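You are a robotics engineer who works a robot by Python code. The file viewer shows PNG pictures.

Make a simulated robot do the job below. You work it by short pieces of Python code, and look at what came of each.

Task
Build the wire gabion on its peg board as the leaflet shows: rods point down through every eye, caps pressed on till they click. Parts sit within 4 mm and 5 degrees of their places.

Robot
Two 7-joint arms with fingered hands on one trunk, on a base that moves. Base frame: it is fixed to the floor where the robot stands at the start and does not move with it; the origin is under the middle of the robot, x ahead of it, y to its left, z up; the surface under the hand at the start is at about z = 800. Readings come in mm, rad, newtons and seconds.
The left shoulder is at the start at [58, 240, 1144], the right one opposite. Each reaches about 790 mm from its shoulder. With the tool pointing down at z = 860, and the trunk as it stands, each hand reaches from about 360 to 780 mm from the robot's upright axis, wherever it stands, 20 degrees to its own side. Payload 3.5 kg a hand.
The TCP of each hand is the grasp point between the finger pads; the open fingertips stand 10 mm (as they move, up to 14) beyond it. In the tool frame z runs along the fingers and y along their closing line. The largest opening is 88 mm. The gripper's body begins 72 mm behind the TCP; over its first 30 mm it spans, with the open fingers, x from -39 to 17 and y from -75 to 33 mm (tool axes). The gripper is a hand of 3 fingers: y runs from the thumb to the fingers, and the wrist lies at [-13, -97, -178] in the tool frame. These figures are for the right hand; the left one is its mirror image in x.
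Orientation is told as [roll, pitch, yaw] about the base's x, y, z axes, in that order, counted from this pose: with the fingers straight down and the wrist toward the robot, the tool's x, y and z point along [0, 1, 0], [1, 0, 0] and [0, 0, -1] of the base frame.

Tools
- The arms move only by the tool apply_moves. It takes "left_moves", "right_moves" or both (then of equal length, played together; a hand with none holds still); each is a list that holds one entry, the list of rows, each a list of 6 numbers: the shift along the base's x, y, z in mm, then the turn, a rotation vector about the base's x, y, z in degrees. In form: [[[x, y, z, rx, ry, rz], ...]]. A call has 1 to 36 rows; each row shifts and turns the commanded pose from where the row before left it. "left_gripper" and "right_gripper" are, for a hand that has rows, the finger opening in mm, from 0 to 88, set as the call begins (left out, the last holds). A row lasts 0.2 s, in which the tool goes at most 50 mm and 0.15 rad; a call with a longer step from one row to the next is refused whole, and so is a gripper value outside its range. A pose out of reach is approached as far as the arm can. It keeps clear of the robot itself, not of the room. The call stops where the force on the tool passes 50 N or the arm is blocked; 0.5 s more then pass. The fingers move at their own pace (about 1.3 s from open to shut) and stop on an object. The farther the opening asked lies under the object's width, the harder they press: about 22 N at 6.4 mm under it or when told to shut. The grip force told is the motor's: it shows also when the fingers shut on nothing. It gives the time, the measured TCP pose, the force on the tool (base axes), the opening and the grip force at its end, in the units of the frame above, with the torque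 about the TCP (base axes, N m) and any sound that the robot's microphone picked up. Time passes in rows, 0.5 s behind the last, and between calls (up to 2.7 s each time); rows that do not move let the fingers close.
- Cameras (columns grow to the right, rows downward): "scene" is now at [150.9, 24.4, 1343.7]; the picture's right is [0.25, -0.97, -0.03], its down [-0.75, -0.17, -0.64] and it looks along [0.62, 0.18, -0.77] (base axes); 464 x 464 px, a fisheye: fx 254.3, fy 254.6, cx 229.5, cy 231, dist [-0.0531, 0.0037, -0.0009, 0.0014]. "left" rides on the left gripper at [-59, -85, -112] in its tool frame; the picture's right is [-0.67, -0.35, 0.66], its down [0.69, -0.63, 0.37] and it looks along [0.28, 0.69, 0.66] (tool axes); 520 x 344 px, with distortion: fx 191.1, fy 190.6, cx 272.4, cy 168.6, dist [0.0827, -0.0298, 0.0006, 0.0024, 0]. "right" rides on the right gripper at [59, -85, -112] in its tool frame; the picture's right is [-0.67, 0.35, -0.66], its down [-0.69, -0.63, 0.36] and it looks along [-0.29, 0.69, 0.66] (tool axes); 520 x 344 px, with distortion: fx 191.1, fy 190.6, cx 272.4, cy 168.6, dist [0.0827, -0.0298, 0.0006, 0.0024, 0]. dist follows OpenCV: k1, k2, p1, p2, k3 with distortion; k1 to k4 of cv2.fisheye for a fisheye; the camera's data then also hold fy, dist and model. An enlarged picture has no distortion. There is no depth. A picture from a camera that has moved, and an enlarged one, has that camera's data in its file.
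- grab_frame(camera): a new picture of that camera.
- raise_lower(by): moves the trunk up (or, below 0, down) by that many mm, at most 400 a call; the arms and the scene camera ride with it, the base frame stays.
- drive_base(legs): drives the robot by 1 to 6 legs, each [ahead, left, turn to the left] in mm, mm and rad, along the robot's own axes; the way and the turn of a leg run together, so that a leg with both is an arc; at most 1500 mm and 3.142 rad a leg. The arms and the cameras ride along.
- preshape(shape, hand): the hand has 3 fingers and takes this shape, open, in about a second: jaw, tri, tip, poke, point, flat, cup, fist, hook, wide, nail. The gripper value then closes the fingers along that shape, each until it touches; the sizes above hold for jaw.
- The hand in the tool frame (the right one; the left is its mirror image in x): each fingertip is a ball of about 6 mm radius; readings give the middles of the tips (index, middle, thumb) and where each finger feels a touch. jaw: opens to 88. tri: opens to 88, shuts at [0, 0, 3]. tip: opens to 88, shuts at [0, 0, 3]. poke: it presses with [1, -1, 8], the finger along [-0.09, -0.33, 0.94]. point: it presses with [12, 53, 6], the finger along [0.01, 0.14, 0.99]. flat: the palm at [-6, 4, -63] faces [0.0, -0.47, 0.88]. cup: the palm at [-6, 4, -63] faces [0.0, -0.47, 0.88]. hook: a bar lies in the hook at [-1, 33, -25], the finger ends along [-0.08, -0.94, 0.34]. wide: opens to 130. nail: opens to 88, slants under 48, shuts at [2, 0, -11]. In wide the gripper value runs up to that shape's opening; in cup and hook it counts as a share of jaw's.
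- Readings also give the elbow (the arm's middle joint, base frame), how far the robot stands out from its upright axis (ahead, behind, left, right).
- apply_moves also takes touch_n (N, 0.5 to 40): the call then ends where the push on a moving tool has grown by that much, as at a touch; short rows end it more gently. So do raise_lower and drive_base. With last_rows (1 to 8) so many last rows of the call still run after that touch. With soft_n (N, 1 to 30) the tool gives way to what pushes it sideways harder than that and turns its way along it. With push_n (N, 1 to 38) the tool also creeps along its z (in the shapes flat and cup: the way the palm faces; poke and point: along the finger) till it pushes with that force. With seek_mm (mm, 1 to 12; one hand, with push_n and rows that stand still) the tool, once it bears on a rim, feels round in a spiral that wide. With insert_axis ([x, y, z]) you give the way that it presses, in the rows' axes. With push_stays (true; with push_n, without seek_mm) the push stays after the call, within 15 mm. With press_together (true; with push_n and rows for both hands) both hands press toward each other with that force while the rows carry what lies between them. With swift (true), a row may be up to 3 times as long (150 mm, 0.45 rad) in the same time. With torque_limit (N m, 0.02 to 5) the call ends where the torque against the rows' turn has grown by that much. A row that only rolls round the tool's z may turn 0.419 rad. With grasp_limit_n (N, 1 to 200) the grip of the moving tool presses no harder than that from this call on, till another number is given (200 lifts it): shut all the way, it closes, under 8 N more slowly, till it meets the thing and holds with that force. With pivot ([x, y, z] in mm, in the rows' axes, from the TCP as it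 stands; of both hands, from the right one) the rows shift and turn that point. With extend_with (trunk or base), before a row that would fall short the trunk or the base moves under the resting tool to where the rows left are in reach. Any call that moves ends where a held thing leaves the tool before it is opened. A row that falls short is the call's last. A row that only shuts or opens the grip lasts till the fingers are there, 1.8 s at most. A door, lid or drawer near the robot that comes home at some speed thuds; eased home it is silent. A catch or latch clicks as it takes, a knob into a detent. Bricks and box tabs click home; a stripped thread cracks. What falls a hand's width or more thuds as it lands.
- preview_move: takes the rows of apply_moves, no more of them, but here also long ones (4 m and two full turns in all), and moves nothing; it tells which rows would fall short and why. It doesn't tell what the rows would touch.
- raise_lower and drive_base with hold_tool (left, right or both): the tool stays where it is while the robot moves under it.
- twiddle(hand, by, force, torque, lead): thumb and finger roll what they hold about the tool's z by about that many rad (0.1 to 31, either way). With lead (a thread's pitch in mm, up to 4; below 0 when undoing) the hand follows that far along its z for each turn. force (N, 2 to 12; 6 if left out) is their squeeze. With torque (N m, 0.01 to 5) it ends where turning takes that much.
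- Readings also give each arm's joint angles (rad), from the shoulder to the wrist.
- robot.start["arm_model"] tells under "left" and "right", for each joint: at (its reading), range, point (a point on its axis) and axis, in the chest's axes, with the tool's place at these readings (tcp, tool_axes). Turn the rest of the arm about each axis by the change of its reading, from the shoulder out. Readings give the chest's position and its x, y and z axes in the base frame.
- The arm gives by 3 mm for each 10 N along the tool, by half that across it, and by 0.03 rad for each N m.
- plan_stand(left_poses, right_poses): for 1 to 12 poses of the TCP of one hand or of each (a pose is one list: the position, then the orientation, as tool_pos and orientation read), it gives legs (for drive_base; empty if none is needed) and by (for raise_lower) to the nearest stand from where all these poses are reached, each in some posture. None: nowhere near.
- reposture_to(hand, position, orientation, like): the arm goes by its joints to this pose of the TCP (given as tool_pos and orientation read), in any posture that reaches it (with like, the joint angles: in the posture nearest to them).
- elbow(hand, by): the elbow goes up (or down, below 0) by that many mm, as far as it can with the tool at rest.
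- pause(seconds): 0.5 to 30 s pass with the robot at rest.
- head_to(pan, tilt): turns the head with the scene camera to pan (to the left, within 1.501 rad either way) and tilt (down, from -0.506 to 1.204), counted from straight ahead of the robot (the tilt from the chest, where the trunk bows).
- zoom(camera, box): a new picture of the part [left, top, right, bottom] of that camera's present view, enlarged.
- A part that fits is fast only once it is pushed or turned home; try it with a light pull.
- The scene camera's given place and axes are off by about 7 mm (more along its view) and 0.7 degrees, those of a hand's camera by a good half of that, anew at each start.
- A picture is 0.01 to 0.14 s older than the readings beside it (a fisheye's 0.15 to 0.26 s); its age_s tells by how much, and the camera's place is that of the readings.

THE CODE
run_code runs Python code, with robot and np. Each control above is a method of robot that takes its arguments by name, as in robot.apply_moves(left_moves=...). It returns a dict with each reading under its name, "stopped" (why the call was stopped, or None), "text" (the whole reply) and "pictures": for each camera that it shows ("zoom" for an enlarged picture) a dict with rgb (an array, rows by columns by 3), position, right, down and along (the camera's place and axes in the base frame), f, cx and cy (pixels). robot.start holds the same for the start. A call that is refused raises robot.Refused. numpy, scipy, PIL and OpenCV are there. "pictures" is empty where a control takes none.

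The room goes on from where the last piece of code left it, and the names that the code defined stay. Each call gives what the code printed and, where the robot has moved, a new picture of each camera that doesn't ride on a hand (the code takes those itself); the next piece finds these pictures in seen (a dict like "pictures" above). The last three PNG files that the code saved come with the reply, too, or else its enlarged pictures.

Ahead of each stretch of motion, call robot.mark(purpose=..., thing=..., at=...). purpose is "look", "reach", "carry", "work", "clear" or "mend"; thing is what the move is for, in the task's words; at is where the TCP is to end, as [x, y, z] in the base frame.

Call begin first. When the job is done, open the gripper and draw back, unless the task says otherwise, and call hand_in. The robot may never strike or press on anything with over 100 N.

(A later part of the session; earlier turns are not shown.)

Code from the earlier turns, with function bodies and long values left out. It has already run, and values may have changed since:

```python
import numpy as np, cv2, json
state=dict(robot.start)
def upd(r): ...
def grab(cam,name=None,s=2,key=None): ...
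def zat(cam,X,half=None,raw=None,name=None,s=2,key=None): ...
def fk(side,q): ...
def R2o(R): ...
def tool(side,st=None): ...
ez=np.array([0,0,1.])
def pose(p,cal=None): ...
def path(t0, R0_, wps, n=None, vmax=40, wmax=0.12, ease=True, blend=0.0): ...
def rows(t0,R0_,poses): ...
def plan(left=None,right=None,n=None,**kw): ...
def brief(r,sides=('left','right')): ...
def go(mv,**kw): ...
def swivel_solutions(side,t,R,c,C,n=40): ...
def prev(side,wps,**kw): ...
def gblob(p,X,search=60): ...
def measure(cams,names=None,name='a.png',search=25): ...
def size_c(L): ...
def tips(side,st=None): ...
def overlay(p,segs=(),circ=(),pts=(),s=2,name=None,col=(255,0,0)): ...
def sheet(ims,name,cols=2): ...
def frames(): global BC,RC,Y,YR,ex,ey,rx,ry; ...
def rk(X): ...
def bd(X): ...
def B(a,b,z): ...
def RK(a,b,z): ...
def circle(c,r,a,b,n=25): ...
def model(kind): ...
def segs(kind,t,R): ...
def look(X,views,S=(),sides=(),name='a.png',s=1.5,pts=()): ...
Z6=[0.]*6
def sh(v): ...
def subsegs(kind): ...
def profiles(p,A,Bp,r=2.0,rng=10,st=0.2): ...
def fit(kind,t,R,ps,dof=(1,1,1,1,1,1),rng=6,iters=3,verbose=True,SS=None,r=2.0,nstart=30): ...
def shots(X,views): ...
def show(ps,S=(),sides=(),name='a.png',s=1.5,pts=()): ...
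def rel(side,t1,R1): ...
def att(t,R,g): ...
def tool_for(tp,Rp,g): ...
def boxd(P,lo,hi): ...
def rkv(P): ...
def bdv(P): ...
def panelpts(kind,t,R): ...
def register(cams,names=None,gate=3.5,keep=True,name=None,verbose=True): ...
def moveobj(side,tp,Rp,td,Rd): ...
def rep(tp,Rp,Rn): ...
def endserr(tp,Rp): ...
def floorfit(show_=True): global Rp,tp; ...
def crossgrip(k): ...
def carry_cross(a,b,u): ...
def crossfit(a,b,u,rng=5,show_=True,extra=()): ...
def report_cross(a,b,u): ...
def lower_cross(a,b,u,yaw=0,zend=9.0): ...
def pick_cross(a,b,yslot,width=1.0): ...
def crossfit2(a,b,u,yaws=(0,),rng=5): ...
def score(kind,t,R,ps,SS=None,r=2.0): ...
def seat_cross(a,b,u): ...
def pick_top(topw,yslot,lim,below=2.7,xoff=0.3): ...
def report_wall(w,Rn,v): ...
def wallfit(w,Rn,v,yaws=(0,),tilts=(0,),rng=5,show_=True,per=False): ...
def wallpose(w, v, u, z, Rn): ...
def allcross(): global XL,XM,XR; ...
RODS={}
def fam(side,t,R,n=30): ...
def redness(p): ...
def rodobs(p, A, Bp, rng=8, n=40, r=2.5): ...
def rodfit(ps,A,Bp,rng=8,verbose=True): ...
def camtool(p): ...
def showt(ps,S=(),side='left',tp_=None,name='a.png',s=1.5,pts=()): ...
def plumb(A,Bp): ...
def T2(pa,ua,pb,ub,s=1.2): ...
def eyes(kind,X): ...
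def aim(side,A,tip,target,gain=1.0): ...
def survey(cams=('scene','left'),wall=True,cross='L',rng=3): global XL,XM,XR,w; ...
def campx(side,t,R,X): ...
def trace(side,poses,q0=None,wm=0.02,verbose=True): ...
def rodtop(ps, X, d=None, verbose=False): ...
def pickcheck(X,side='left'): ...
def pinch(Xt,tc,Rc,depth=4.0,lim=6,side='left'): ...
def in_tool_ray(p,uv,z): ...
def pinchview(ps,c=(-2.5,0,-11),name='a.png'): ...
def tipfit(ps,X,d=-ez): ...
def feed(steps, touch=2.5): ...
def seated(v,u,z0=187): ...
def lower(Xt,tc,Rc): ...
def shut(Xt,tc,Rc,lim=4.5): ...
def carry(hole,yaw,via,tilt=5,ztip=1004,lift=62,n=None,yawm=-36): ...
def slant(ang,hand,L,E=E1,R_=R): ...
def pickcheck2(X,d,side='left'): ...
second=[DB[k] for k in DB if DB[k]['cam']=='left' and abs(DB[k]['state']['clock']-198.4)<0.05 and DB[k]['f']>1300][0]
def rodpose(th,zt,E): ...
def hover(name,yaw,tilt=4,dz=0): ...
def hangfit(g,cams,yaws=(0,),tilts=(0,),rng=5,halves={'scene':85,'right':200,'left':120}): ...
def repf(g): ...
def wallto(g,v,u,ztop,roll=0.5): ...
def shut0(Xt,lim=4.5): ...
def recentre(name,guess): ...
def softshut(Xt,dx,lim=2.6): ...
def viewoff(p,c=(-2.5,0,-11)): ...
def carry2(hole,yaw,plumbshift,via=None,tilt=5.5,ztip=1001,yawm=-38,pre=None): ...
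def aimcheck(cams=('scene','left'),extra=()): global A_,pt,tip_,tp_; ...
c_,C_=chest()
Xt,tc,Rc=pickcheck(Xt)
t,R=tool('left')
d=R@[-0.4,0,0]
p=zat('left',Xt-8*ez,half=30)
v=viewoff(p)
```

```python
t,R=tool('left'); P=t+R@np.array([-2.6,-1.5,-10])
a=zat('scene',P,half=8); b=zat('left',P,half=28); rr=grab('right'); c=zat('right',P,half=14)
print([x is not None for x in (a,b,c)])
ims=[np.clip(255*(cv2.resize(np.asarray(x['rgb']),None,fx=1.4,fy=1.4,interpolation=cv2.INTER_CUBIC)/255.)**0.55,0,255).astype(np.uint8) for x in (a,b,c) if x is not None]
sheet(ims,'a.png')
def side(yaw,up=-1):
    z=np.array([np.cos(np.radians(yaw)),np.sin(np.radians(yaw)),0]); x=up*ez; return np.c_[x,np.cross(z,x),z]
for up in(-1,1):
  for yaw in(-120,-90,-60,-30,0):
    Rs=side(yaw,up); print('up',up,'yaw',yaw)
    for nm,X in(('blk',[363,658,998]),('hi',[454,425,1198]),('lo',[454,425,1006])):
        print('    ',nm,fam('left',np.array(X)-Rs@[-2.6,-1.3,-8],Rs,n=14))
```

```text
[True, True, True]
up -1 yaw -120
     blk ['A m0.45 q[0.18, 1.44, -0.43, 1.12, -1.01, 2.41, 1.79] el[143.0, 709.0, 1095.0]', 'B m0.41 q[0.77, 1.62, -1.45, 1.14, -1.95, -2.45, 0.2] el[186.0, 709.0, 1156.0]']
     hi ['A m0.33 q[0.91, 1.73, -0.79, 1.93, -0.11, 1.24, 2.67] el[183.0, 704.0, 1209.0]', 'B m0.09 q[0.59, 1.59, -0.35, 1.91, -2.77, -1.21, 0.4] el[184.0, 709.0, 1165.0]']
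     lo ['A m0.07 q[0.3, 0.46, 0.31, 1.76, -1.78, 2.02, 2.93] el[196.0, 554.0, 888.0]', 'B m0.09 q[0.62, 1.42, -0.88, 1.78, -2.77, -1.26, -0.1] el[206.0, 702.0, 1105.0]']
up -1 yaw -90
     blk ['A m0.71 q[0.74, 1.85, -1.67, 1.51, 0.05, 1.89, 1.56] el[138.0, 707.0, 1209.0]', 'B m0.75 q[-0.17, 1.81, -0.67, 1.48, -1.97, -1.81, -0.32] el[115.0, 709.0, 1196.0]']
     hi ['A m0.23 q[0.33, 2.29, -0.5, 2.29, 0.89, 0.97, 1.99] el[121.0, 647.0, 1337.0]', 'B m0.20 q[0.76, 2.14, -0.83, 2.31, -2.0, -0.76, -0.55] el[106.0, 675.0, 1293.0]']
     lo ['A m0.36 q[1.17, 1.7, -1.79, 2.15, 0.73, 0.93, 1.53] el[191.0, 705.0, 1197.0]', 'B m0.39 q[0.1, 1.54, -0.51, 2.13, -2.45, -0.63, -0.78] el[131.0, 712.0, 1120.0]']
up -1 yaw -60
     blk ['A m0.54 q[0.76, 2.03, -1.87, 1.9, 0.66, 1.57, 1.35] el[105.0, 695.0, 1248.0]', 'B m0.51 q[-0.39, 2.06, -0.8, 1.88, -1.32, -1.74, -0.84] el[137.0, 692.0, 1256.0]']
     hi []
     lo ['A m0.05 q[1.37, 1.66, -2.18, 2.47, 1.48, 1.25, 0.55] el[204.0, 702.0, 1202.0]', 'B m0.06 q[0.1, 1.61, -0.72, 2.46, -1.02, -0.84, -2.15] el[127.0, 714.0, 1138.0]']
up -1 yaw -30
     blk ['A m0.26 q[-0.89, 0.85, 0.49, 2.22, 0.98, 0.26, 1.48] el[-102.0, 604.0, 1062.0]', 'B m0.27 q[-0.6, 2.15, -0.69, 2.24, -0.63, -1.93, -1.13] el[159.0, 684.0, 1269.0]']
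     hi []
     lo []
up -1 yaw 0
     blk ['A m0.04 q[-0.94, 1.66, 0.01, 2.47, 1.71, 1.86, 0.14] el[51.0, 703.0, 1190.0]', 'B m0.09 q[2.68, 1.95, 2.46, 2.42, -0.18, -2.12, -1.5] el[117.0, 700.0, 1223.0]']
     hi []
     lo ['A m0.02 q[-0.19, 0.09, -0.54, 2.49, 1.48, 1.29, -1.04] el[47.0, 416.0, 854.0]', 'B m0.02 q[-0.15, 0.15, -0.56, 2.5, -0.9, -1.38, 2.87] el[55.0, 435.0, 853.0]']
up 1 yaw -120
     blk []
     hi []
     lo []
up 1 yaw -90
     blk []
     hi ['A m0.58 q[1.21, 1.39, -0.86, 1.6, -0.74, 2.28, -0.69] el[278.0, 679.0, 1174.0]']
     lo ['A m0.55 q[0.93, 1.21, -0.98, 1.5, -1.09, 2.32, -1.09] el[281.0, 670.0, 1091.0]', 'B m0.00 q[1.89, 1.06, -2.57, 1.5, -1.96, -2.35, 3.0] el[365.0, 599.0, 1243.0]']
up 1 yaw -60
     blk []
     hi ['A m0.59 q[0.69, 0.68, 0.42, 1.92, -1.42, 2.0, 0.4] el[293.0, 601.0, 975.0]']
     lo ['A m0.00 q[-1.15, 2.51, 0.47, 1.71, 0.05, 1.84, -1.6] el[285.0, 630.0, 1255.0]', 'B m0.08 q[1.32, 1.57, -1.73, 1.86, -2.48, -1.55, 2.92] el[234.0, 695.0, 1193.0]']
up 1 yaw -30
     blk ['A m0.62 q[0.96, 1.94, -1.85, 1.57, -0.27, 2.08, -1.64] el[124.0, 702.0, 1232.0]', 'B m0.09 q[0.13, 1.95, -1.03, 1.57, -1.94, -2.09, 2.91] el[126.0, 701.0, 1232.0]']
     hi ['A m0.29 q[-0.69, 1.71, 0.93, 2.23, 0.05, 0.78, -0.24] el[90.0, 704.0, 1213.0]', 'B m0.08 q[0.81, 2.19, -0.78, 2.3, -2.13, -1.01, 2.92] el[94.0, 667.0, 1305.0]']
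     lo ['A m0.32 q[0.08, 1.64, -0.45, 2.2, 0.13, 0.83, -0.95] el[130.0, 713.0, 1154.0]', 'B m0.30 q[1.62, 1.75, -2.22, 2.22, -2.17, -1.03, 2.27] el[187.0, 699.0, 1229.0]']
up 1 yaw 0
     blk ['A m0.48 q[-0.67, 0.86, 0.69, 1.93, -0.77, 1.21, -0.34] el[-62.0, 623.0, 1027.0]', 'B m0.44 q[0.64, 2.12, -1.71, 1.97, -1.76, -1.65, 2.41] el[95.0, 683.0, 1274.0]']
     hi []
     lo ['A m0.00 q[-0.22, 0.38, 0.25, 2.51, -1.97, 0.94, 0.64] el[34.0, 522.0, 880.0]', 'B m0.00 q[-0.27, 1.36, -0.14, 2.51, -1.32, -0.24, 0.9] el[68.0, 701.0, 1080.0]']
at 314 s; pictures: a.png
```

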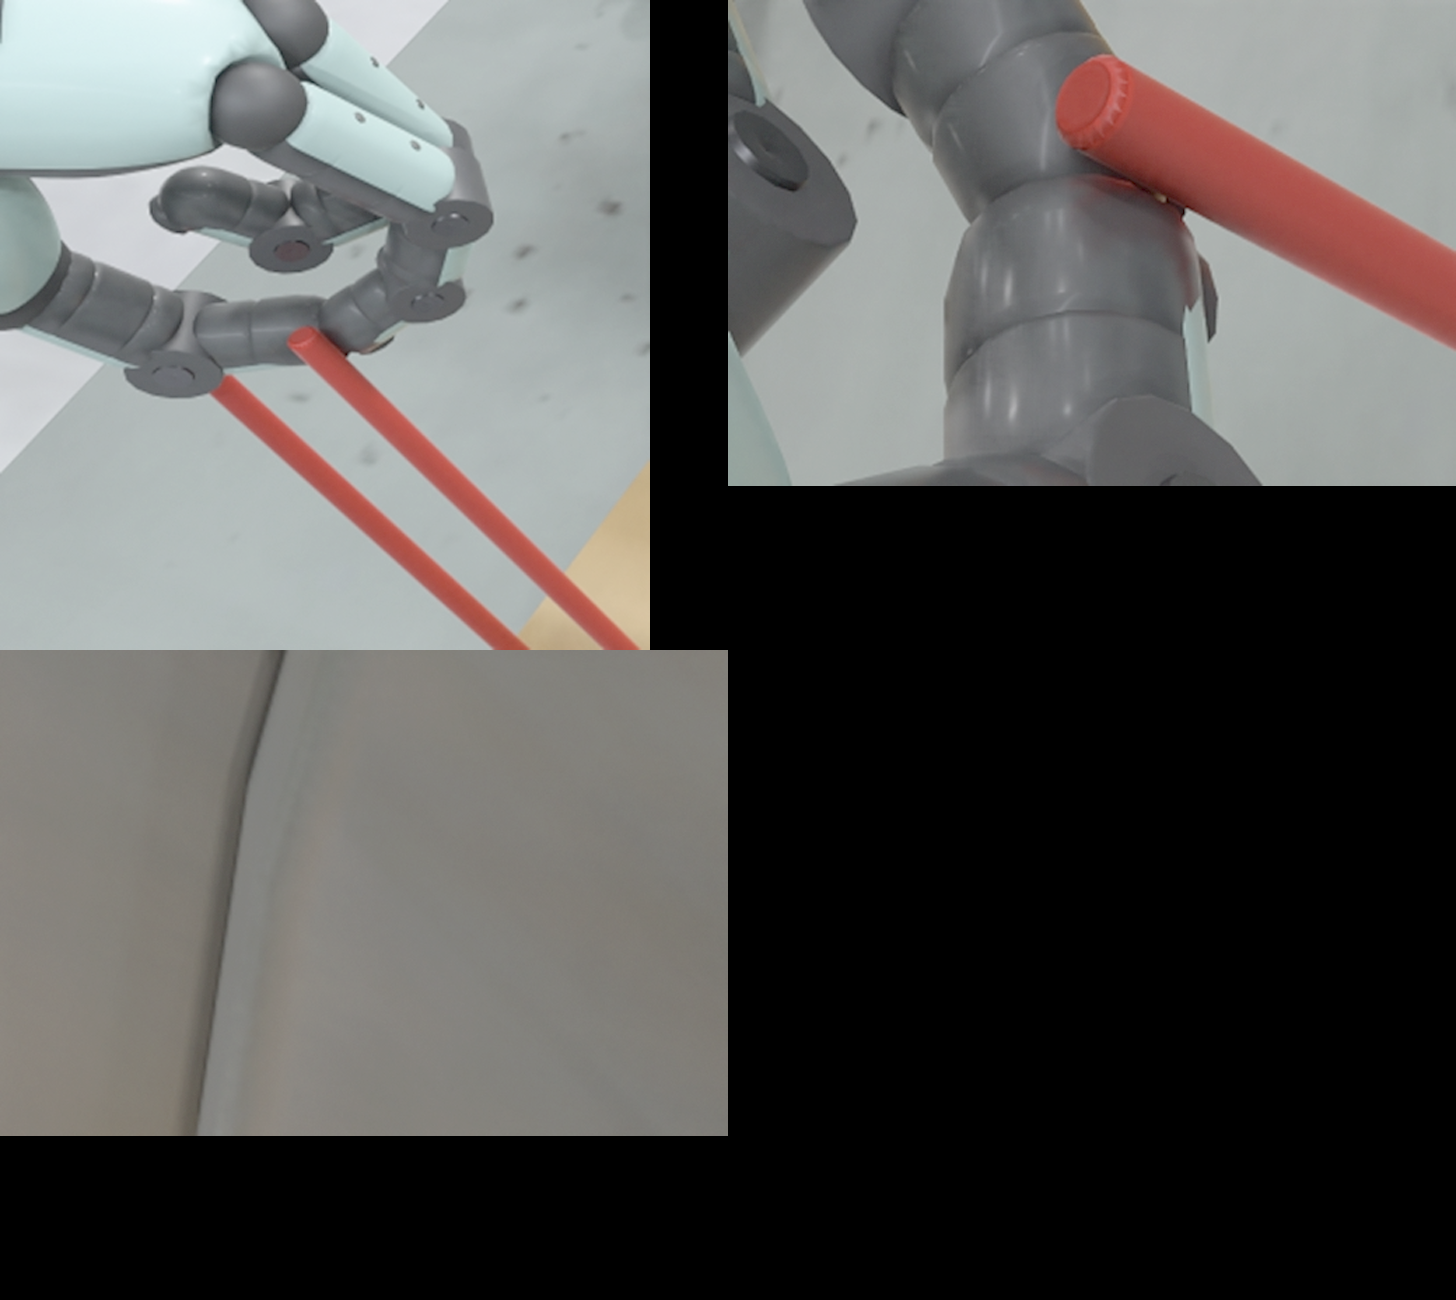

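```python
def side(yaw,al=25):
    d=np.array([np.cos(np.radians(yaw)),np.sin(np.radians(yaw)),0]); a=np.radians(al)
    z=d*np.cos(a)-ez*np.sin(a); x=-ez*np.cos(a)-d*np.sin(a); return np.c_[x,np.cross(z,x),z]
TC=np.array([-2.6,-1.3,-10.9])
def sidepose(top,yaw,al=25,n=4.2,below=9):
    R=side(yaw,al); d=np.array([np.cos(np.radians(yaw)),np.sin(np.radians(yaw)),0]); return np.array(top,float)-below*ez-n*d-R@TC,R
def armpts(sd,q):
    t,R,P=fk(sd,q); return c_+P@C_.T,c_+C_@t,C_@R
def segdist(a,b,c,d,n=30):
    A=np.linspace(a,b,n); Bq=np.linspace(c,d,n); return np.min(np.linalg.norm(A[:,None]-Bq[None],axis=2))
rod=(np.array([366,618,1005.]),np.array([364,618,850.]))
for al in(25,35):
 for yaw in(-90,-100,-110):
    print('al',al,'yaw',yaw)
    P=[sidepose([363,658,1005],-90,al),sidepose([363,658,1100],-90,al),sidepose([410,560,1200],(yaw-90)/2,al),sidepose([454,425,1202],yaw,al),sidepose([454,425,1100],yaw,al),sidepose([454,425,1011],yaw,al)]
    Q=trace('left',P,q0=[0.9,1.9,-1.6,1.6,0.05,1.6,1.7],verbose=False)
    for q in Q:
        J,t,R=armpts('left',q); print('   ',q.round(2).tolist(),'el',J[3].round(0),'wr',J[5].round(0),'forearm-rod',round(segdist(J[3],J[5],*rod)),'hand-rod',round(segdist(J[5],t+R@[0,-20,-80],*rod)))
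```

```text
al 25 yaw -90
    [0.84, 2.04, -1.64, 1.65, 0.01, 1.45, 1.66] el [ 108.  693. 1255.] wr [ 268.  820. 1053.] forearm-rod 230 hand-rod 112
    [0.86, 2.24, -1.47, 1.71, -0.08, 1.52, 1.87] el [  75.  668. 1297.] wr [ 267.  820. 1148.] forearm-rod 266 hand-rod 158
    [0.87, 2.39, -1.07, 1.98, 0.05, 1.21, 2.32] el [  53.  638. 1331.] wr [ 315.  722. 1248.] forearm-rod 269 hand-rod 215
    [0.68, 2.28, -0.58, 2.27, 0.3, 0.62, 2.62] el [  90.  648. 1331.] wr [ 359.  587. 1250.] forearm-rod 247 hand-rod 243
    [0.62, 2.07, -0.77, 2.33, 0.4, 0.43, 2.29] el [ 122.  684. 1278.] wr [ 359.  587. 1148.] forearm-rod 146 hand-rod 146
    [0.46, 1.83, -0.81, 2.27, 0.46, 0.35, 2.0] el [ 146.  707. 1211.] wr [ 359.  587. 1059.] forearm-rod 63 hand-rod 63
al 25 yaw -100
    [0.84, 2.04, -1.64, 1.65, 0.01, 1.45, 1.66] el [ 108.  693. 1255.] wr [ 268.  820. 1053.] forearm-rod 230 hand-rod 112
    [0.86, 2.24, -1.47, 1.71, -0.08, 1.52, 1.87] el [  75.  668. 1297.] wr [ 267.  820. 1148.] forearm-rod 266 hand-rod 158
    [0.88, 2.33, -1.05, 1.92, -0.04, 1.3, 2.32] el [  63.  649. 1321.] wr [ 329.  730. 1248.] forearm-rod 270 hand-rod 215
    [0.72, 2.1, -0.56, 2.15, -0.06, 0.79, 2.77] el [ 114.  677. 1292.] wr [ 388.  601. 1249.] forearm-rod 246 hand-rod 244
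    [0.59, 1.95, -0.69, 2.2, -0.01, 0.64, 2.52] el [ 137.  695. 1251.] wr [ 388.  601. 1148.] forearm-rod 146 hand-rod 145
    [0.5, 1.75, -0.79, 2.15, -0.07, 0.55, 2.37] el [ 157.  710. 1190.] wr [ 388.  601. 1059.] forearm-rod 61 hand-rod 61
al 25 yaw -110
    [0.84, 2.04, -1.64, 1.65, 0.01, 1.45, 1.66] el [ 108.  693. 1255.] wr [ 268.  820. 1053.] forearm-rod 230 hand-rod 112
    [0.86, 2.24, -1.47, 1.71, -0.08, 1.52, 1.87] el [  75.  668. 1297.] wr [ 267.  820. 1148.] forearm-rod 266 hand-rod 158
    [0.9, 2.26, -1.03, 1.86, -0.14, 1.39, 2.32] el [  74.  660. 1310.] wr [ 344.  736. 1248.] forearm-rod 271 hand-rod 216
    [1.1, 1.92, -0.85, 2.04, -0.35, 1.01, 2.84] el [ 145.  696. 1253.] wr [ 420.  610. 1249.] forearm-rod 245 hand-rod 248
    [0.93, 1.84, -0.98, 2.09, -0.26, 0.86, 2.57] el [ 160.  702. 1229.] wr [ 420.  610. 1148.] forearm-rod 152 hand-rod 153
    [0.79, 1.7, -1.06, 2.04, -0.25, 0.78, 2.36] el [ 181.  708. 1185.] wr [ 420.  610. 1059.] forearm-rod 73 hand-rod 76
al 35 yaw -90
    [0.85, 2.12, -1.59, 1.73, -0.02, 1.27, 1.71] el [  94.  684. 1272.] wr [ 268.  808. 1079.] forearm-rod 226 hand-rod 108
    [0.85, 2.3, -1.4, 1.76, -0.13, 1.38, 1.91] el [  64.  657. 1310.] wr [ 267.  808. 1174.] forearm-rod 273 hand-rod 162
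    [0.86, 2.43, -0.99, 1.99, -0.06, 1.14, 2.39] el [  47.  628. 1341.] wr [ 315.  710. 1274.] forearm-rod 289 hand-rod 225
    [0.58, 2.4, -0.44, 2.25, 0.21, 0.62, 2.68] el [  88.  623. 1359.] wr [ 359.  575. 1276.] forearm-rod 275 hand-rod 265
    [0.46, 2.15, -0.54, 2.35, 0.23, 0.35, 2.5] el [ 120.  670. 1304.] wr [ 359.  575. 1174.] forearm-rod 175 hand-rod 171
    [0.43, 1.87, -0.7, 2.32, 0.06, 0.18, 2.45] el [ 143.  703. 1225.] wr [ 358.  575. 1085.] forearm-rod 91 hand-rod 91
al 35 yaw -100
    [0.85, 2.12, -1.59, 1.73, -0.02, 1.27, 1.71] el [  94.  684. 1272.] wr [ 268.  808. 1079.] forearm-rod 226 hand-rod 108
    [0.85, 2.3, -1.4, 1.76, -0.13, 1.38, 1.91] el [  64.  657. 1310.] wr [ 267.  808. 1174.] forearm-rod 273 hand-rod 162
    [0.85, 2.38, -0.96, 1.93, -0.13, 1.24, 2.36] el [  58.  638. 1333.] wr [ 328.  718. 1274.] forearm-rod 289 hand-rod 226
    [0.44, 2.3, -0.31, 2.13, 0.06, 0.81, 2.62] el [ 111.  640. 1344.] wr [ 386.  589. 1276.] forearm-rod 273 hand-rod 265
    [0.19, 2.09, -0.26, 2.21, 0.01, 0.58, 2.52] el [ 138.  677. 1290.] wr [ 386.  589. 1174.] forearm-rod 173 hand-rod 170
    [0.42, 1.78, -0.63, 2.2, -0.4, 0.45, 2.7] el [ 151.  708. 1200.] wr [ 385.  589. 1085.] forearm-rod 87 hand-rod 87
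al 35 yaw -110
    [0.85, 2.12, -1.59, 1.73, -0.02, 1.27, 1.71] el [  94.  684. 1272.] wr [ 268.  808. 1079.] forearm-rod 226 hand-rod 108
    [0.85, 2.3, -1.4, 1.76, -0.13, 1.38, 1.91] el [  64.  657. 1310.] wr [ 267.  808. 1174.] forearm-rod 273 hand-rod 162
    [0.85, 2.32, -0.93, 1.88, -0.22, 1.33, 2.34] el [  69.  650. 1323.] wr [ 342.  724. 1274.] forearm-rod 290 hand-rod 226
    [1.08, 1.91, -0.74, 2.05, -0.56, 1.02, 2.97] el [ 145.  695. 1255.] wr [ 415.  599. 1276.] forearm-rod 266 hand-rod 268
    [0.92, 1.87, -0.88, 2.13, -0.47, 0.81, 2.73] el [ 154.  700. 1237.] wr [ 416.  598. 1174.] forearm-rod 177 hand-rod 175
    [0.79, 1.74, -0.99, 2.1, -0.45, 0.68, 2.55] el [ 174.  707. 1197.] wr [ 415.  598. 1085.] forearm-rod 95 hand-rod 96
at 314 s; pictures: none, as the robot has not moved
```

```python
t,R=tool('left'); qs=trace('left',[(t+[0,15,80],R)],verbose=False)[-1]
te,Re=sidepose([363,690,1075],-90,20); qe=trace('left',[(te,Re)],q0=[0.9,2.0,-1.6,1.6,0.05,1.6,1.7],verbose=False)[-1]
print(qs.round(2),qe.round(2),te,R2o(Re))
for s in np.linspace(0,1,11):
    J,tt,Rr=armpts('left',qs+(qe-qs)*s); print(round(s,1),tt.round(0),'wr',J[5].round(0),'cam',(tt+Rr@[-59,-85,-112]).round(0))
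for yaw in(-110,-115,-120):
    P=[sidepose([363,658,1005],-90,20),sidepose([363,658,1100],-90,20),sidepose([430,560,1200],(yaw-90)/2,20),sidepose([454,425,1202],yaw,20),sidepose([454,425,1100],yaw,20),sidepose([454,425,1011],yaw,20)]
    Q=trace('left',P,q0=qe,verbose=False); print(yaw)
    for q in Q:
        J,t,R=armpts('left',q); print('   ',q.round(2).tolist(),'el',J[3].round(0),'wr',J[5].round(0),'forearm-rod',round(segdist(J[3],J[5],*rod)),'hand-rod',round(segdist(J[5],t+R@[0,-20,-80],*rod)))
```

```text
[ 2.   2.4 -1.8  2.   2.7 -1.4 -0.6] [ 0.9  2.1 -1.6  1.5 -0.1  1.7  1.8] [ 364.3  684.8 1059.8] [-1.2  0.   0. ]
0.0 [ 374.  634. 1068.] wr [ 305.  722. 1237.] cam [ 266.  659. 1173.]
0.1 [ 406.  688. 1057.] wr [ 307.  737. 1227.] cam [ 297.  665. 1161.]
0.2 [ 434.  745. 1057.] wr [ 308.  751. 1216.] cam [ 330.  683. 1149.]
0.3 [ 458.  792. 1070.] wr [ 308.  765. 1204.] cam [ 356.  705. 1143.]
0.4 [ 477.  821. 1090.] wr [ 307.  779. 1191.] cam [ 371.  724. 1142.]
0.5 [ 492.  826. 1108.] wr [ 304.  793. 1178.] cam [ 375.  734. 1144.]
0.6 [ 497.  807. 1117.] wr [ 300.  806. 1165.] cam [ 366.  736. 1145.]
0.7 [ 488.  774. 1111.] wr [ 295.  819. 1151.] cam [ 345.  735. 1144.]
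0.8 [ 461.  736. 1094.] wr [ 287.  832. 1137.] cam [ 317.  739. 1145.]
0.9 [ 417.  705. 1074.] wr [ 278.  844. 1123.] cam [ 293.  751. 1149.]
1.0 [ 364.  685. 1060.] wr [ 267.  856. 1109.] cam [ 279.  770. 1154.]
-110
    [0.81, 2.0, -1.64, 1.61, 0.02, 1.54, 1.64] el [ 115.  697. 1246.] wr [ 268.  824. 1039.] forearm-rod 231 hand-rod 113
    [0.84, 2.21, -1.49, 1.68, -0.05, 1.59, 1.85] el [  81.  672. 1291.] wr [ 267.  824. 1134.] forearm-rod 262 hand-rod 155
    [0.93, 2.17, -1.04, 1.81, -0.13, 1.38, 2.38] el [  91.  674. 1292.] wr [ 365.  740. 1234.] forearm-rod 259 hand-rod 215
    [1.09, 1.91, -0.89, 2.04, -0.24, 1.01, 2.78] el [ 146.  696. 1251.] wr [ 421.  614. 1236.] forearm-rod 233 hand-rod 236
    [0.93, 1.82, -1.01, 2.08, -0.17, 0.9, 2.5] el [ 163.  703. 1224.] wr [ 421.  614. 1134.] forearm-rod 140 hand-rod 140
    [0.79, 1.67, -1.09, 2.01, -0.17, 0.84, 2.29] el [ 185.  708. 1178.] wr [ 421.  614. 1045.] forearm-rod 62 hand-rod 68
-115
    [0.81, 2.0, -1.64, 1.61, 0.02, 1.54, 1.64] el [ 115.  697. 1246.] wr [ 268.  824. 1039.] forearm-rod 231 hand-rod 113
    [0.84, 2.21, -1.49, 1.68, -0.05, 1.59, 1.85] el [  81.  672. 1291.] wr [ 267.  824. 1134.] forearm-rod 262 hand-rod 155
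    [0.96, 2.13, -1.04, 1.78, -0.18, 1.43, 2.38] el [  97.  679. 1285.] wr [ 373.  743. 1234.] forearm-rod 261 hand-rod 216
    [1.17, 1.85, -0.95, 1.99, -0.32, 1.12, 2.76] el [ 162.  698. 1242.] wr [ 438.  616. 1236.] forearm-rod 233 hand-rod 241
    [1.0, 1.77, -1.07, 2.02, -0.26, 1.01, 2.49] el [ 177.  704. 1216.] wr [ 438.  616. 1134.] forearm-rod 145 hand-rod 147
    [0.87, 1.63, -1.14, 1.95, -0.26, 0.95, 2.3] el [ 197.  706. 1173.] wr [ 438.  616. 1045.] forearm-rod 70 hand-rod 82
-120
    [0.81, 2.0, -1.64, 1.61, 0.02, 1.54, 1.64] el [ 115.  697. 1246.] wr [ 268.  824. 1039.] forearm-rod 231 hand-rod 113
    [0.84, 2.21, -1.49, 1.68, -0.05, 1.59, 1.85] el [  81.  672. 1291.] wr [ 267.  824. 1134.] forearm-rod 262 hand-rod 155
    [0.99, 2.1, -1.05, 1.75, -0.24, 1.48, 2.38] el [ 104.  683. 1278.] wr [ 381.  745. 1234.] forearm-rod 262 hand-rod 217
    [1.23, 1.79, -1.0, 1.93, -0.38, 1.23, 2.72] el [ 179.  699. 1236.] wr [ 454.  617. 1236.] forearm-rod 232 hand-rod 246
    [1.06, 1.72, -1.11, 1.96, -0.34, 1.12, 2.47] el [ 191.  703. 1209.] wr [ 454.  617. 1134.] forearm-rod 149 hand-rod 156
    [0.93, 1.59, -1.18, 1.89, -0.35, 1.07, 2.29] el [ 210.  704. 1168.] wr [ 454.  617. 1045.] forearm-rod 77 hand-rod 97
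at 314 s; pictures: none, as the robot has not moved
```

```python
t,R=tool('left')
te,Re=sidepose([363,690,1075],-90,20)
robot.mark(purpose='mend',thing='front-left rod',at=[float(x) for x in sidepose([363,658.6,1005],-90,20)[0]])
r=go({'left_moves':[[sh([1.5,1.5,6]),sh([0,3,24]),sh([0,6,35]),sh([0,5,15])]]},left_gripper=18,grasp_limit_n=200)
r=upd(robot.reposture_to(hand='left',position=[float(x) for x in te],orientation=[float(x) for x in R2o(Re)],like=[float(x) for x in qe])); brief(r)
register(['scene','left'],verbose=False)
pl=grab('left','l.png',2)
for nme in ['FM','FL']:
    ps=shots(RODS[nme][1]+95*ez,[('scene',30),('left',90)])
    print(nme,[p is not None for p in ps]); A,Bq=rodfit(ps,RODS[nme][0],RODS[nme][1],rng=9); print(A,Bq); RODS[nme]=(A,Bq)
```

```text
stopped: None clock 315.1
left [374.0, 633.5, 1067.6] [-0.06, -4.81, -45.32] F [-0.4, 0.2, 0.3] M [0.0, 0.03, 0.03] w 16.8 g 0.0 q [1.937, 2.363, -1.782, 2.035, 2.726, -1.351, -0.581] elb [17.9, 676.8, 1223.2]
  > right_touch: [[5.7, -0.8, -2.5], [-8.1, 3.3, -3.2], [1.4, -2.7, -3.0]]
  > left joints allow a turn about the tool's z of: [0.349, -2.793]
stopped: None clock 318.4
left [364.5, 685.5, 1059.6] [-70.24, 0.0, 0.23] F [0.4, -0.8, 0.1] M [0.0, 0.03, 0.0] w 17.1 g 0.0 q [0.822, 2.117, -1.539, 1.538, -0.082, 1.7, 1.759] elb [97.8, 686.1, 1270.9]
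right [455.7, 262.4, 982.6] [-0.23, -0.17, 171.26] F [0.4, -0.5, -2.4] M [-0.01, 0.0, 0.0] w 0.0 g 6.6 q [1.662, 0.398, -1.25, 1.428, -1.559, 1.895, 0.995] elb [486.8, -20.9, 1160.1]
  > right_touch: [[5.0, -0.2, -3.1], [-8.0, 2.0, -3.4], [1.1, -3.1, -2.9]]
FM [True, True]
n [40, 40] rms 0.09 width 4.3 lean [-0.1 -1.5]
[ 363.1  613.9 1004.8] [363.3 618.1 850. ]
FL [True, True]
n [40, 32] rms 0.07 width 4.3 lean [0.9 0.4]
[ 363.2  659.8 1005. ] [360.8 658.6 849.5]
at 318 s; pictures: scene, l.png
```

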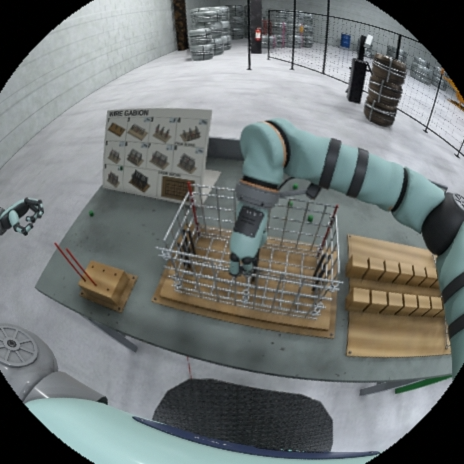

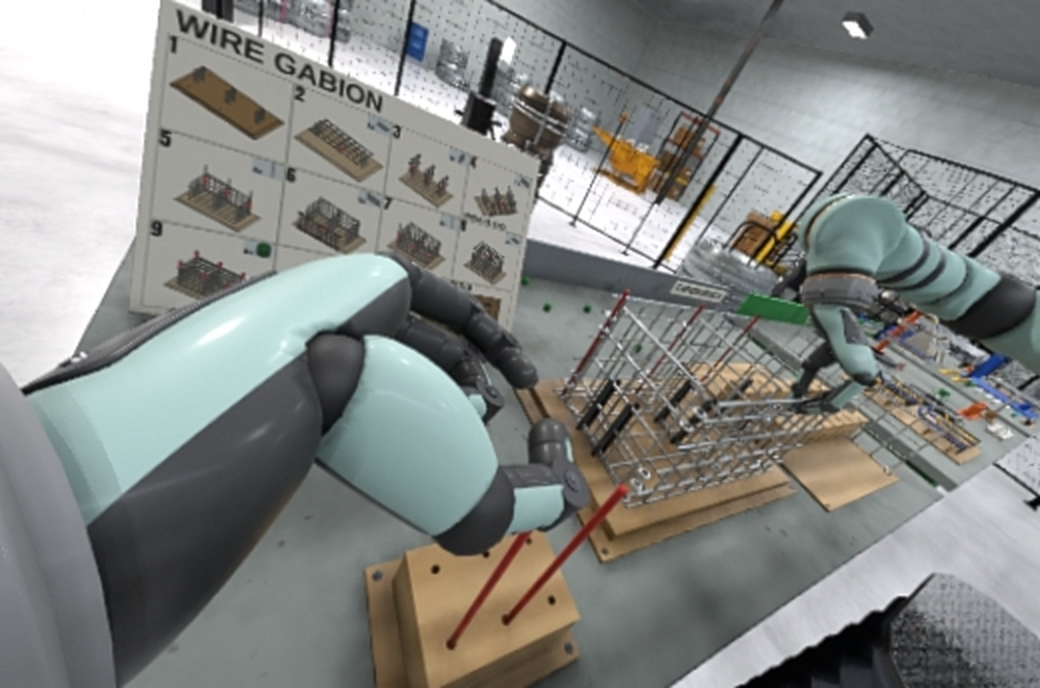

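```python
X=RODS['FL'][0]; tg,Rg=sidepose(X,-90,20,n=3.5,below=10)
robot.mark(purpose='reach',thing='front-left rod',at=[float(x) for x in tg])
mv=plan(left=[(tg+[0,3,28],Rg),(tg,Rg)],blend=0.4,vmax=25); mv['left_moves'][0]+=[Z6]
r=go(mv,left_gripper=14)
def sidecheck(X,name='a.png'):
    register(['scene','left'],verbose=False)
    ps=shots(X-8*ez,[('scene',14),('left',40)]); Xt,e=rodtop(ps,X); tc,Rc=camtool(ps[1]); t,R=tool('left')
    tt=np.array(state['left_fingertips']); m=(tt[0]+tt[2])/2
    if Xt is not None:
        dn=R[:,2]*[1,1,0]; dn/=np.linalg.norm(dn)
        for nm,(a,b) in(('cam',(tc,Rc)),('read',(t,R))):
            v=Xt-(a+b@m); print(nm,'n %.1f y %.1f top above %.1f'%(v@dn,v@b[:,1],v[2]))
    print('top',Xt,e,tt.tolist())
    showt(ps,[],'left',pts=[Xt] if Xt is not None else [],s=1.3,name=name); return Xt,0.65*tc+0.35*t,R
Xt,tc,Rc=sidecheck(X)
```

```text
stopped: None clock 319.8
left [365.0, 652.6, 989.0] [-69.79, 0.17, -0.34] F [0.6, 0.7, -0.4] M [0.0, -0.01, -0.02] w 12.9 g 0.1 q [0.766, 2.018, -1.599, 1.634, 0.024, 1.539, 1.63] elb [113.9, 693.5, 1253.2]
  > right_touch: [[4.6, 0.0, -3.1], [-7.8, 1.8, -3.4], [0.7, -2.5, -2.5]]
  > left joints allow a turn about the tool's z of: [1.222, -0.873]
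cam n 3.1 y -2.5 top above 10.5
read n 3.2 y -2.0 top above 10.1
top [ 363.   659.2 1005.3] [0.2 0.2] [[-2.4, 12.7, -10.4], [7.0, -2.2, -40.1], [-2.6, -12.8, -12.3]]
at 320 s; pictures: scene, a.png
```

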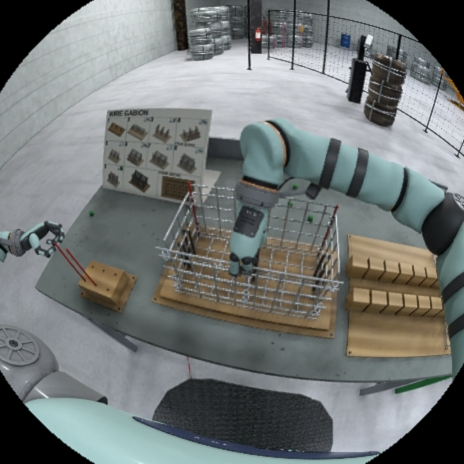

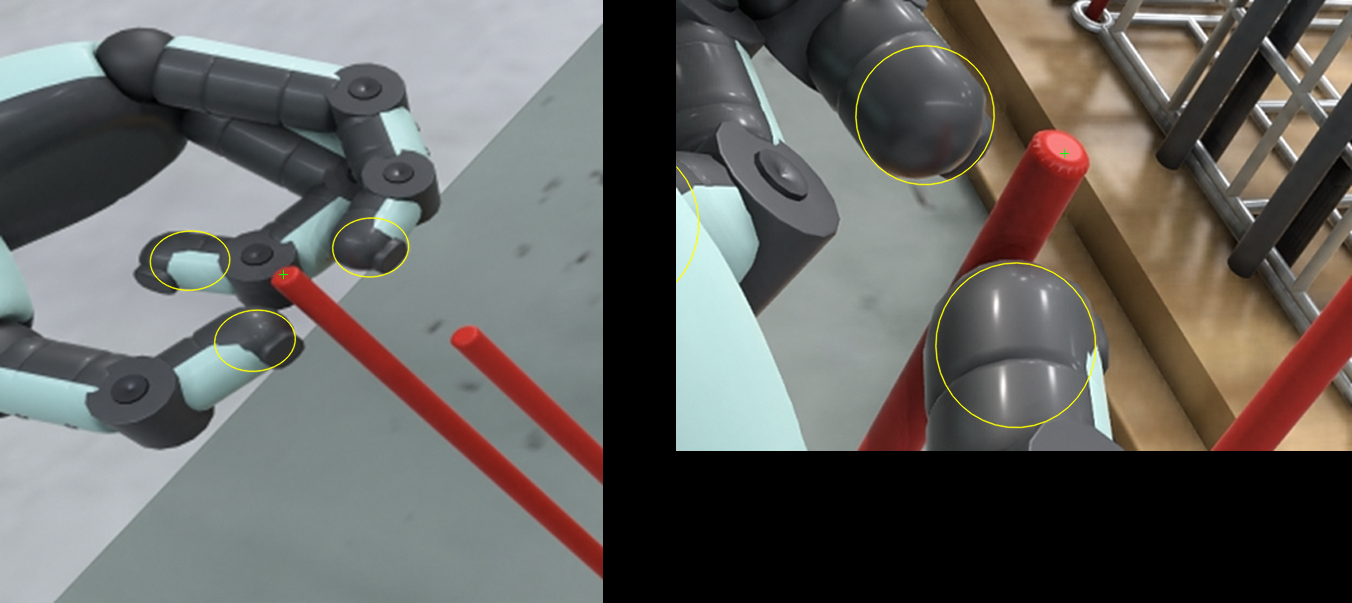

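```python
r=go({'left_moves':[[Z6,Z6]]},left_gripper=0,grasp_limit_n=5)
Xt,tc,Rc=sidecheck(Xt)
```

```text
stopped: None clock 321.3
left [364.9, 652.6, 989.4] [-69.79, 0.29, -0.34] F [0.1, -0.5, 0.9] M [-0.02, 0.0, 0.01] w 0.0 g 5.4 q [0.766, 2.018, -1.597, 1.632, 0.023, 1.538, 1.632] elb [113.9, 693.5, 1253.2]
  > left_mean force: [0.0, 0.09, -0.08]
  > right_mean force: [0.28, -0.2, -3.03]
  > right_touch: [[5.7, -0.3, -3.1], [-7.8, 1.6, -2.5], [0.2, -2.5, -3.4]]
  > left joints allow a turn about the tool's z of: [1.222, -0.873]
top None None [[-2.8, 2.2, -11.1], [7.0, -2.5, -42.3], [-1.2, -5.7, -11.7]]
at 321 s; pictures: scene, a.png
```

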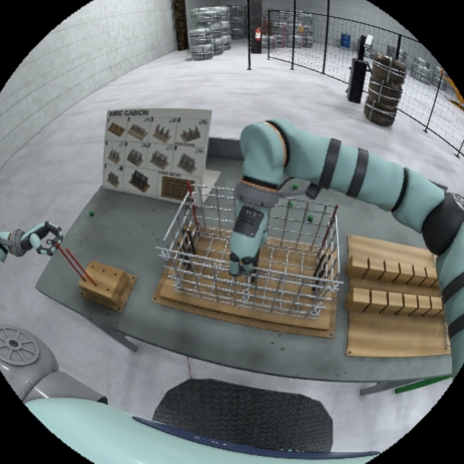

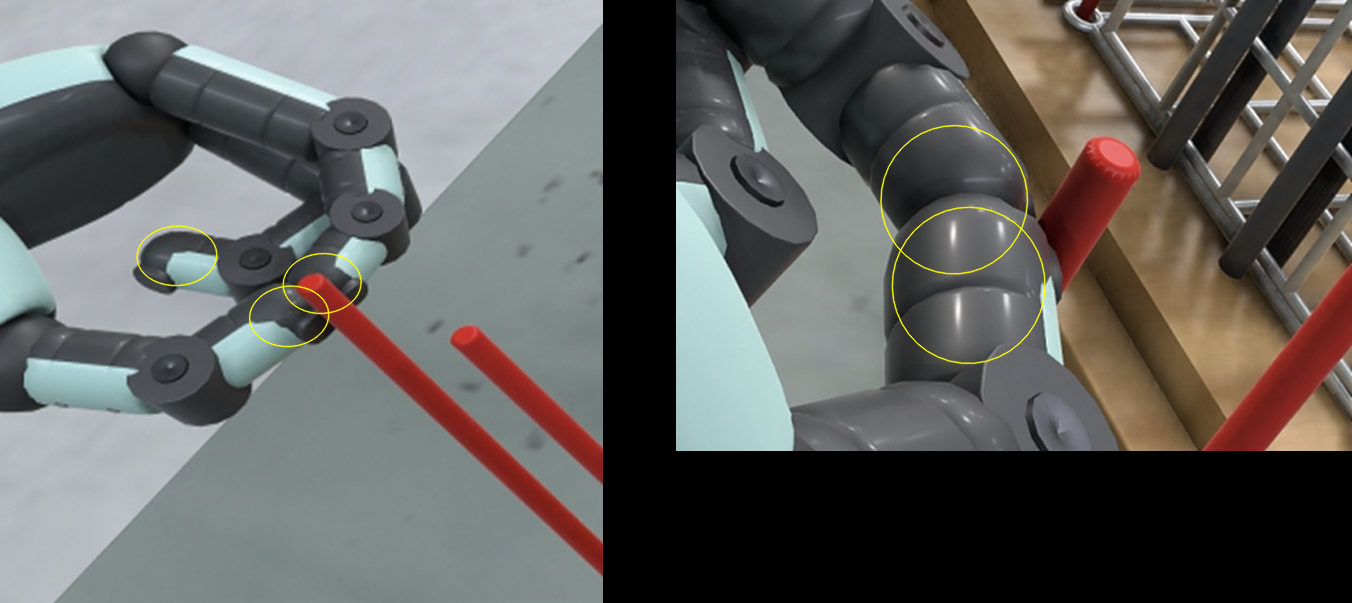

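```python
Xt,tc,Rc=sidecheck(np.array([363.5,654.8,1005.3]))
ps=shots(RODS['FL'][1]+95*ez,[('scene',30),('left',90)]); A,Bq=rodfit(ps,[363.5,654.8,1005.3],RODS['FL'][1],rng=9); print(A,Bq)
P=tc+Rc@[-2,-1.7,-8]
a=zat('scene',P,half=6); b=zat('left',P,half=24)
ims=[np.clip(255*(cv2.resize(np.asarray(x['rgb']),None,fx=1.4,fy=1.4,interpolation=cv2.INTER_CUBIC)/255.)**0.55,0,255).astype(np.uint8) for x in (a,b) if x is not None]
sheet(ims,'b.png')
```

```text
cam n 9.3 y -0.7 top above 10.4
read n 9.6 y -0.2 top above 9.9
top [ 363.1  653.  1005.2] [0.3 0.3] [[-2.8, 2.2, -11.1], [7.0, -2.5, -42.3], [-1.2, -5.7, -11.7]]
n [40, 19] rms 0.04 width 4.3 lean [ 1.  -1.7]
[ 363.3  653.1 1005.3] [360.5 657.6 849.5]
at 321 s; pictures: a.png, b.png
```

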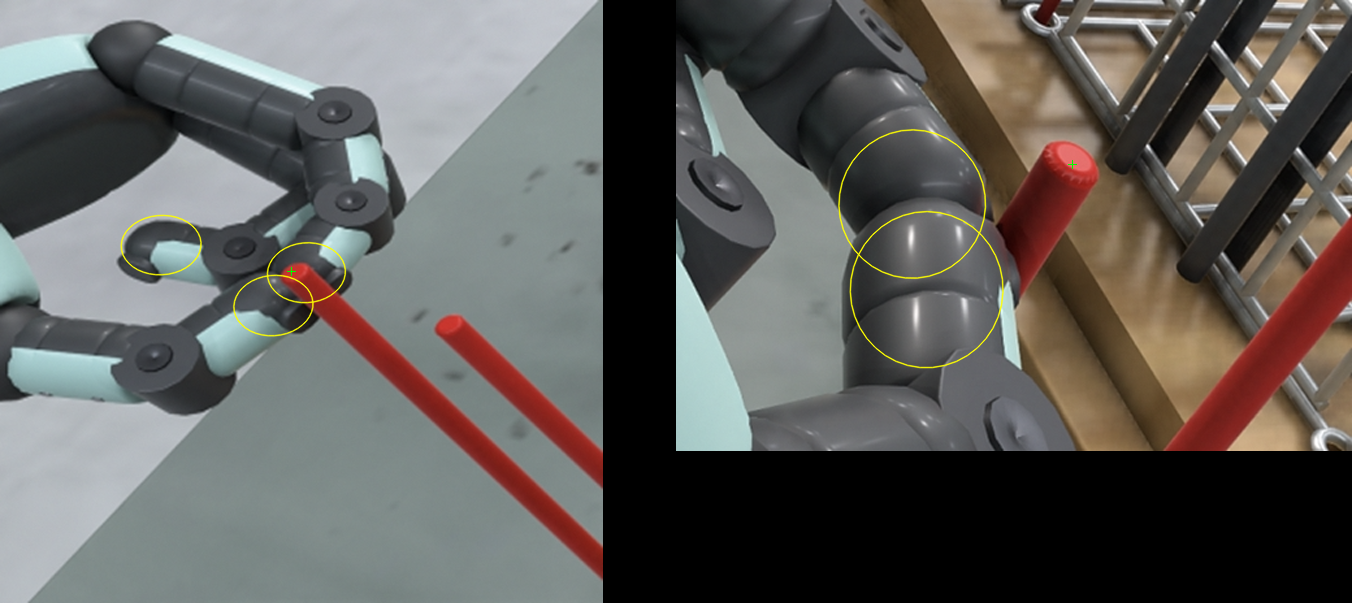

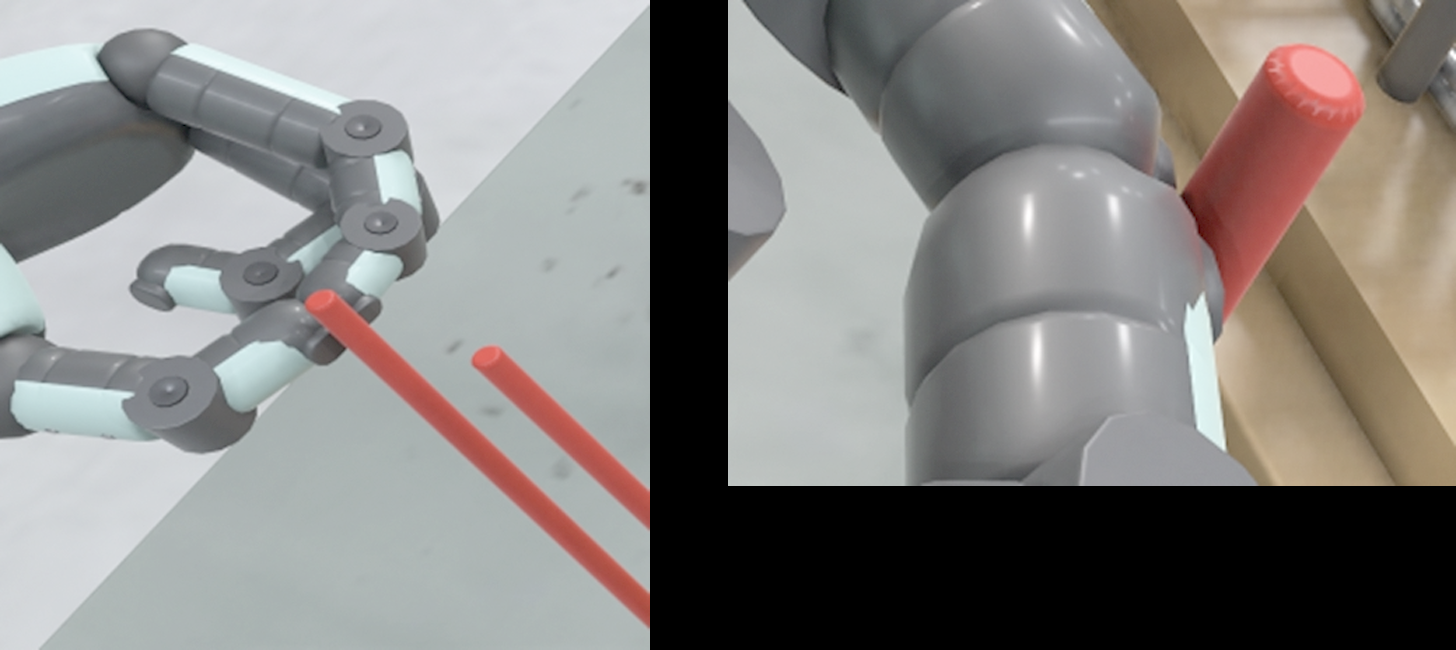

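```python
RODS['FL']=(np.array([363.2,653.0,1005.2]),np.array([360.5,657.6,849.5]))
t,R=tool('left'); dn=R[:,2]*[1,1,0]; dn/=np.linalg.norm(dn); d=dn*8.4+R[:,1]*(-0.4)
robot.mark(purpose='mend',thing='front-left rod',at=[float(x) for x in t+d])
r=go({'left_moves':[[Z6,sh(d*0.3),sh(d*0.45),sh(d*0.25),Z6,Z6]]},left_gripper=13,grasp_limit_n=200)
Xt,tc,Rc=sidecheck(RODS['FL'][0])
```

```text
stopped: None clock 323.2
left [364.0, 646.3, 988.9] [-69.79, 0.29, -0.34] F [-0.3, -0.3, 0.3] M [0.01, 0.02, 0.04] w 11.1 g 0.0 q [0.764, 2.028, -1.597, 1.669, 0.038, 1.51, 1.63] elb [111.0, 693.5, 1252.7]
  > left_mean force: [0.55, 0.38, 0.31]
  > right_mean force: [0.29, -0.12, -2.7]
  > right_touch: [[5.5, -0.5, -4.3], [-7.8, 1.7, -2.5], [1.7, -2.9, -3.4]]
  > left joints allow a turn about the tool's z of: [1.396, -0.873]
cam n 1.4 y -2.2 top above 11.7
read n 2.8 y -1.9 top above 11.1
top [ 362.5  652.8 1005.3] [0.2 0.2] [[-2.1, 13.3, -10.0], [7.2, -3.1, -39.8], [-1.4, -12.7, -11.1]]
at 323 s; pictures: scene, a.png
```

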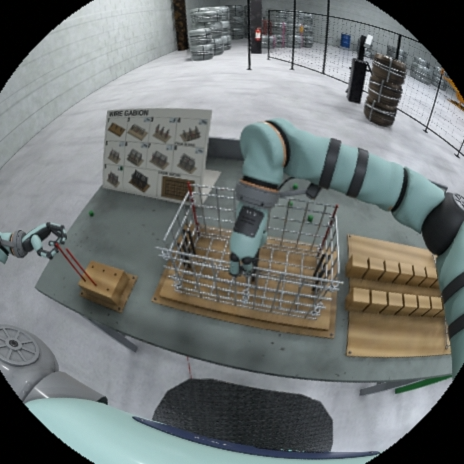

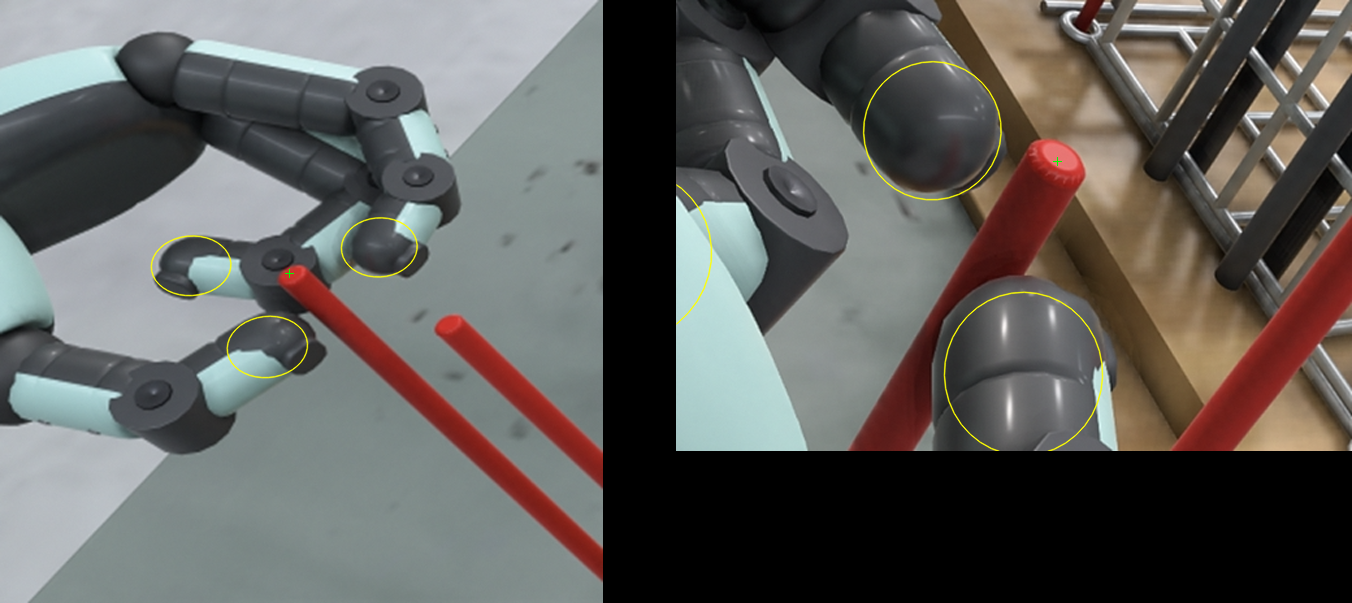

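```python
r=go({'left_moves':[[Z6,Z6]]},left_gripper=4.5,grasp_limit_n=4)
Xt2,tc,Rc=sidecheck(Xt)
```

```text
stopped: None clock 324.6
left [364.0, 646.3, 988.9] [-69.79, 0.29, -0.34] F [-0.6, -1.1, -0.3] M [0.02, -0.02, 0.0] w 5.7 g 0.1 q [0.764, 2.028, -1.597, 1.669, 0.038, 1.51, 1.63] elb [111.0, 693.5, 1252.7]
  > left_mean force: [0.18, -0.28, -0.15]
  > right_mean force: [-0.03, -0.26, -2.74]
  > right_touch: [[5.0, 0.3, -3.6], [-7.5, 1.0, -2.3], [0.8, -3.1, -3.3]]
  > left joints allow a turn about the tool's z of: [1.396, -0.873]
cam n 1.6 y -0.3 top above 10.5
read n 3.0 y -0.0 top above 9.9
top [ 364.1  653.  1005.3] [0.3 0.3] [[-3.3, 8.9, -10.7], [6.6, -4.8, -40.6], [-2.1, -8.9, -12.0]]
at 325 s; pictures: scene, a.png
```

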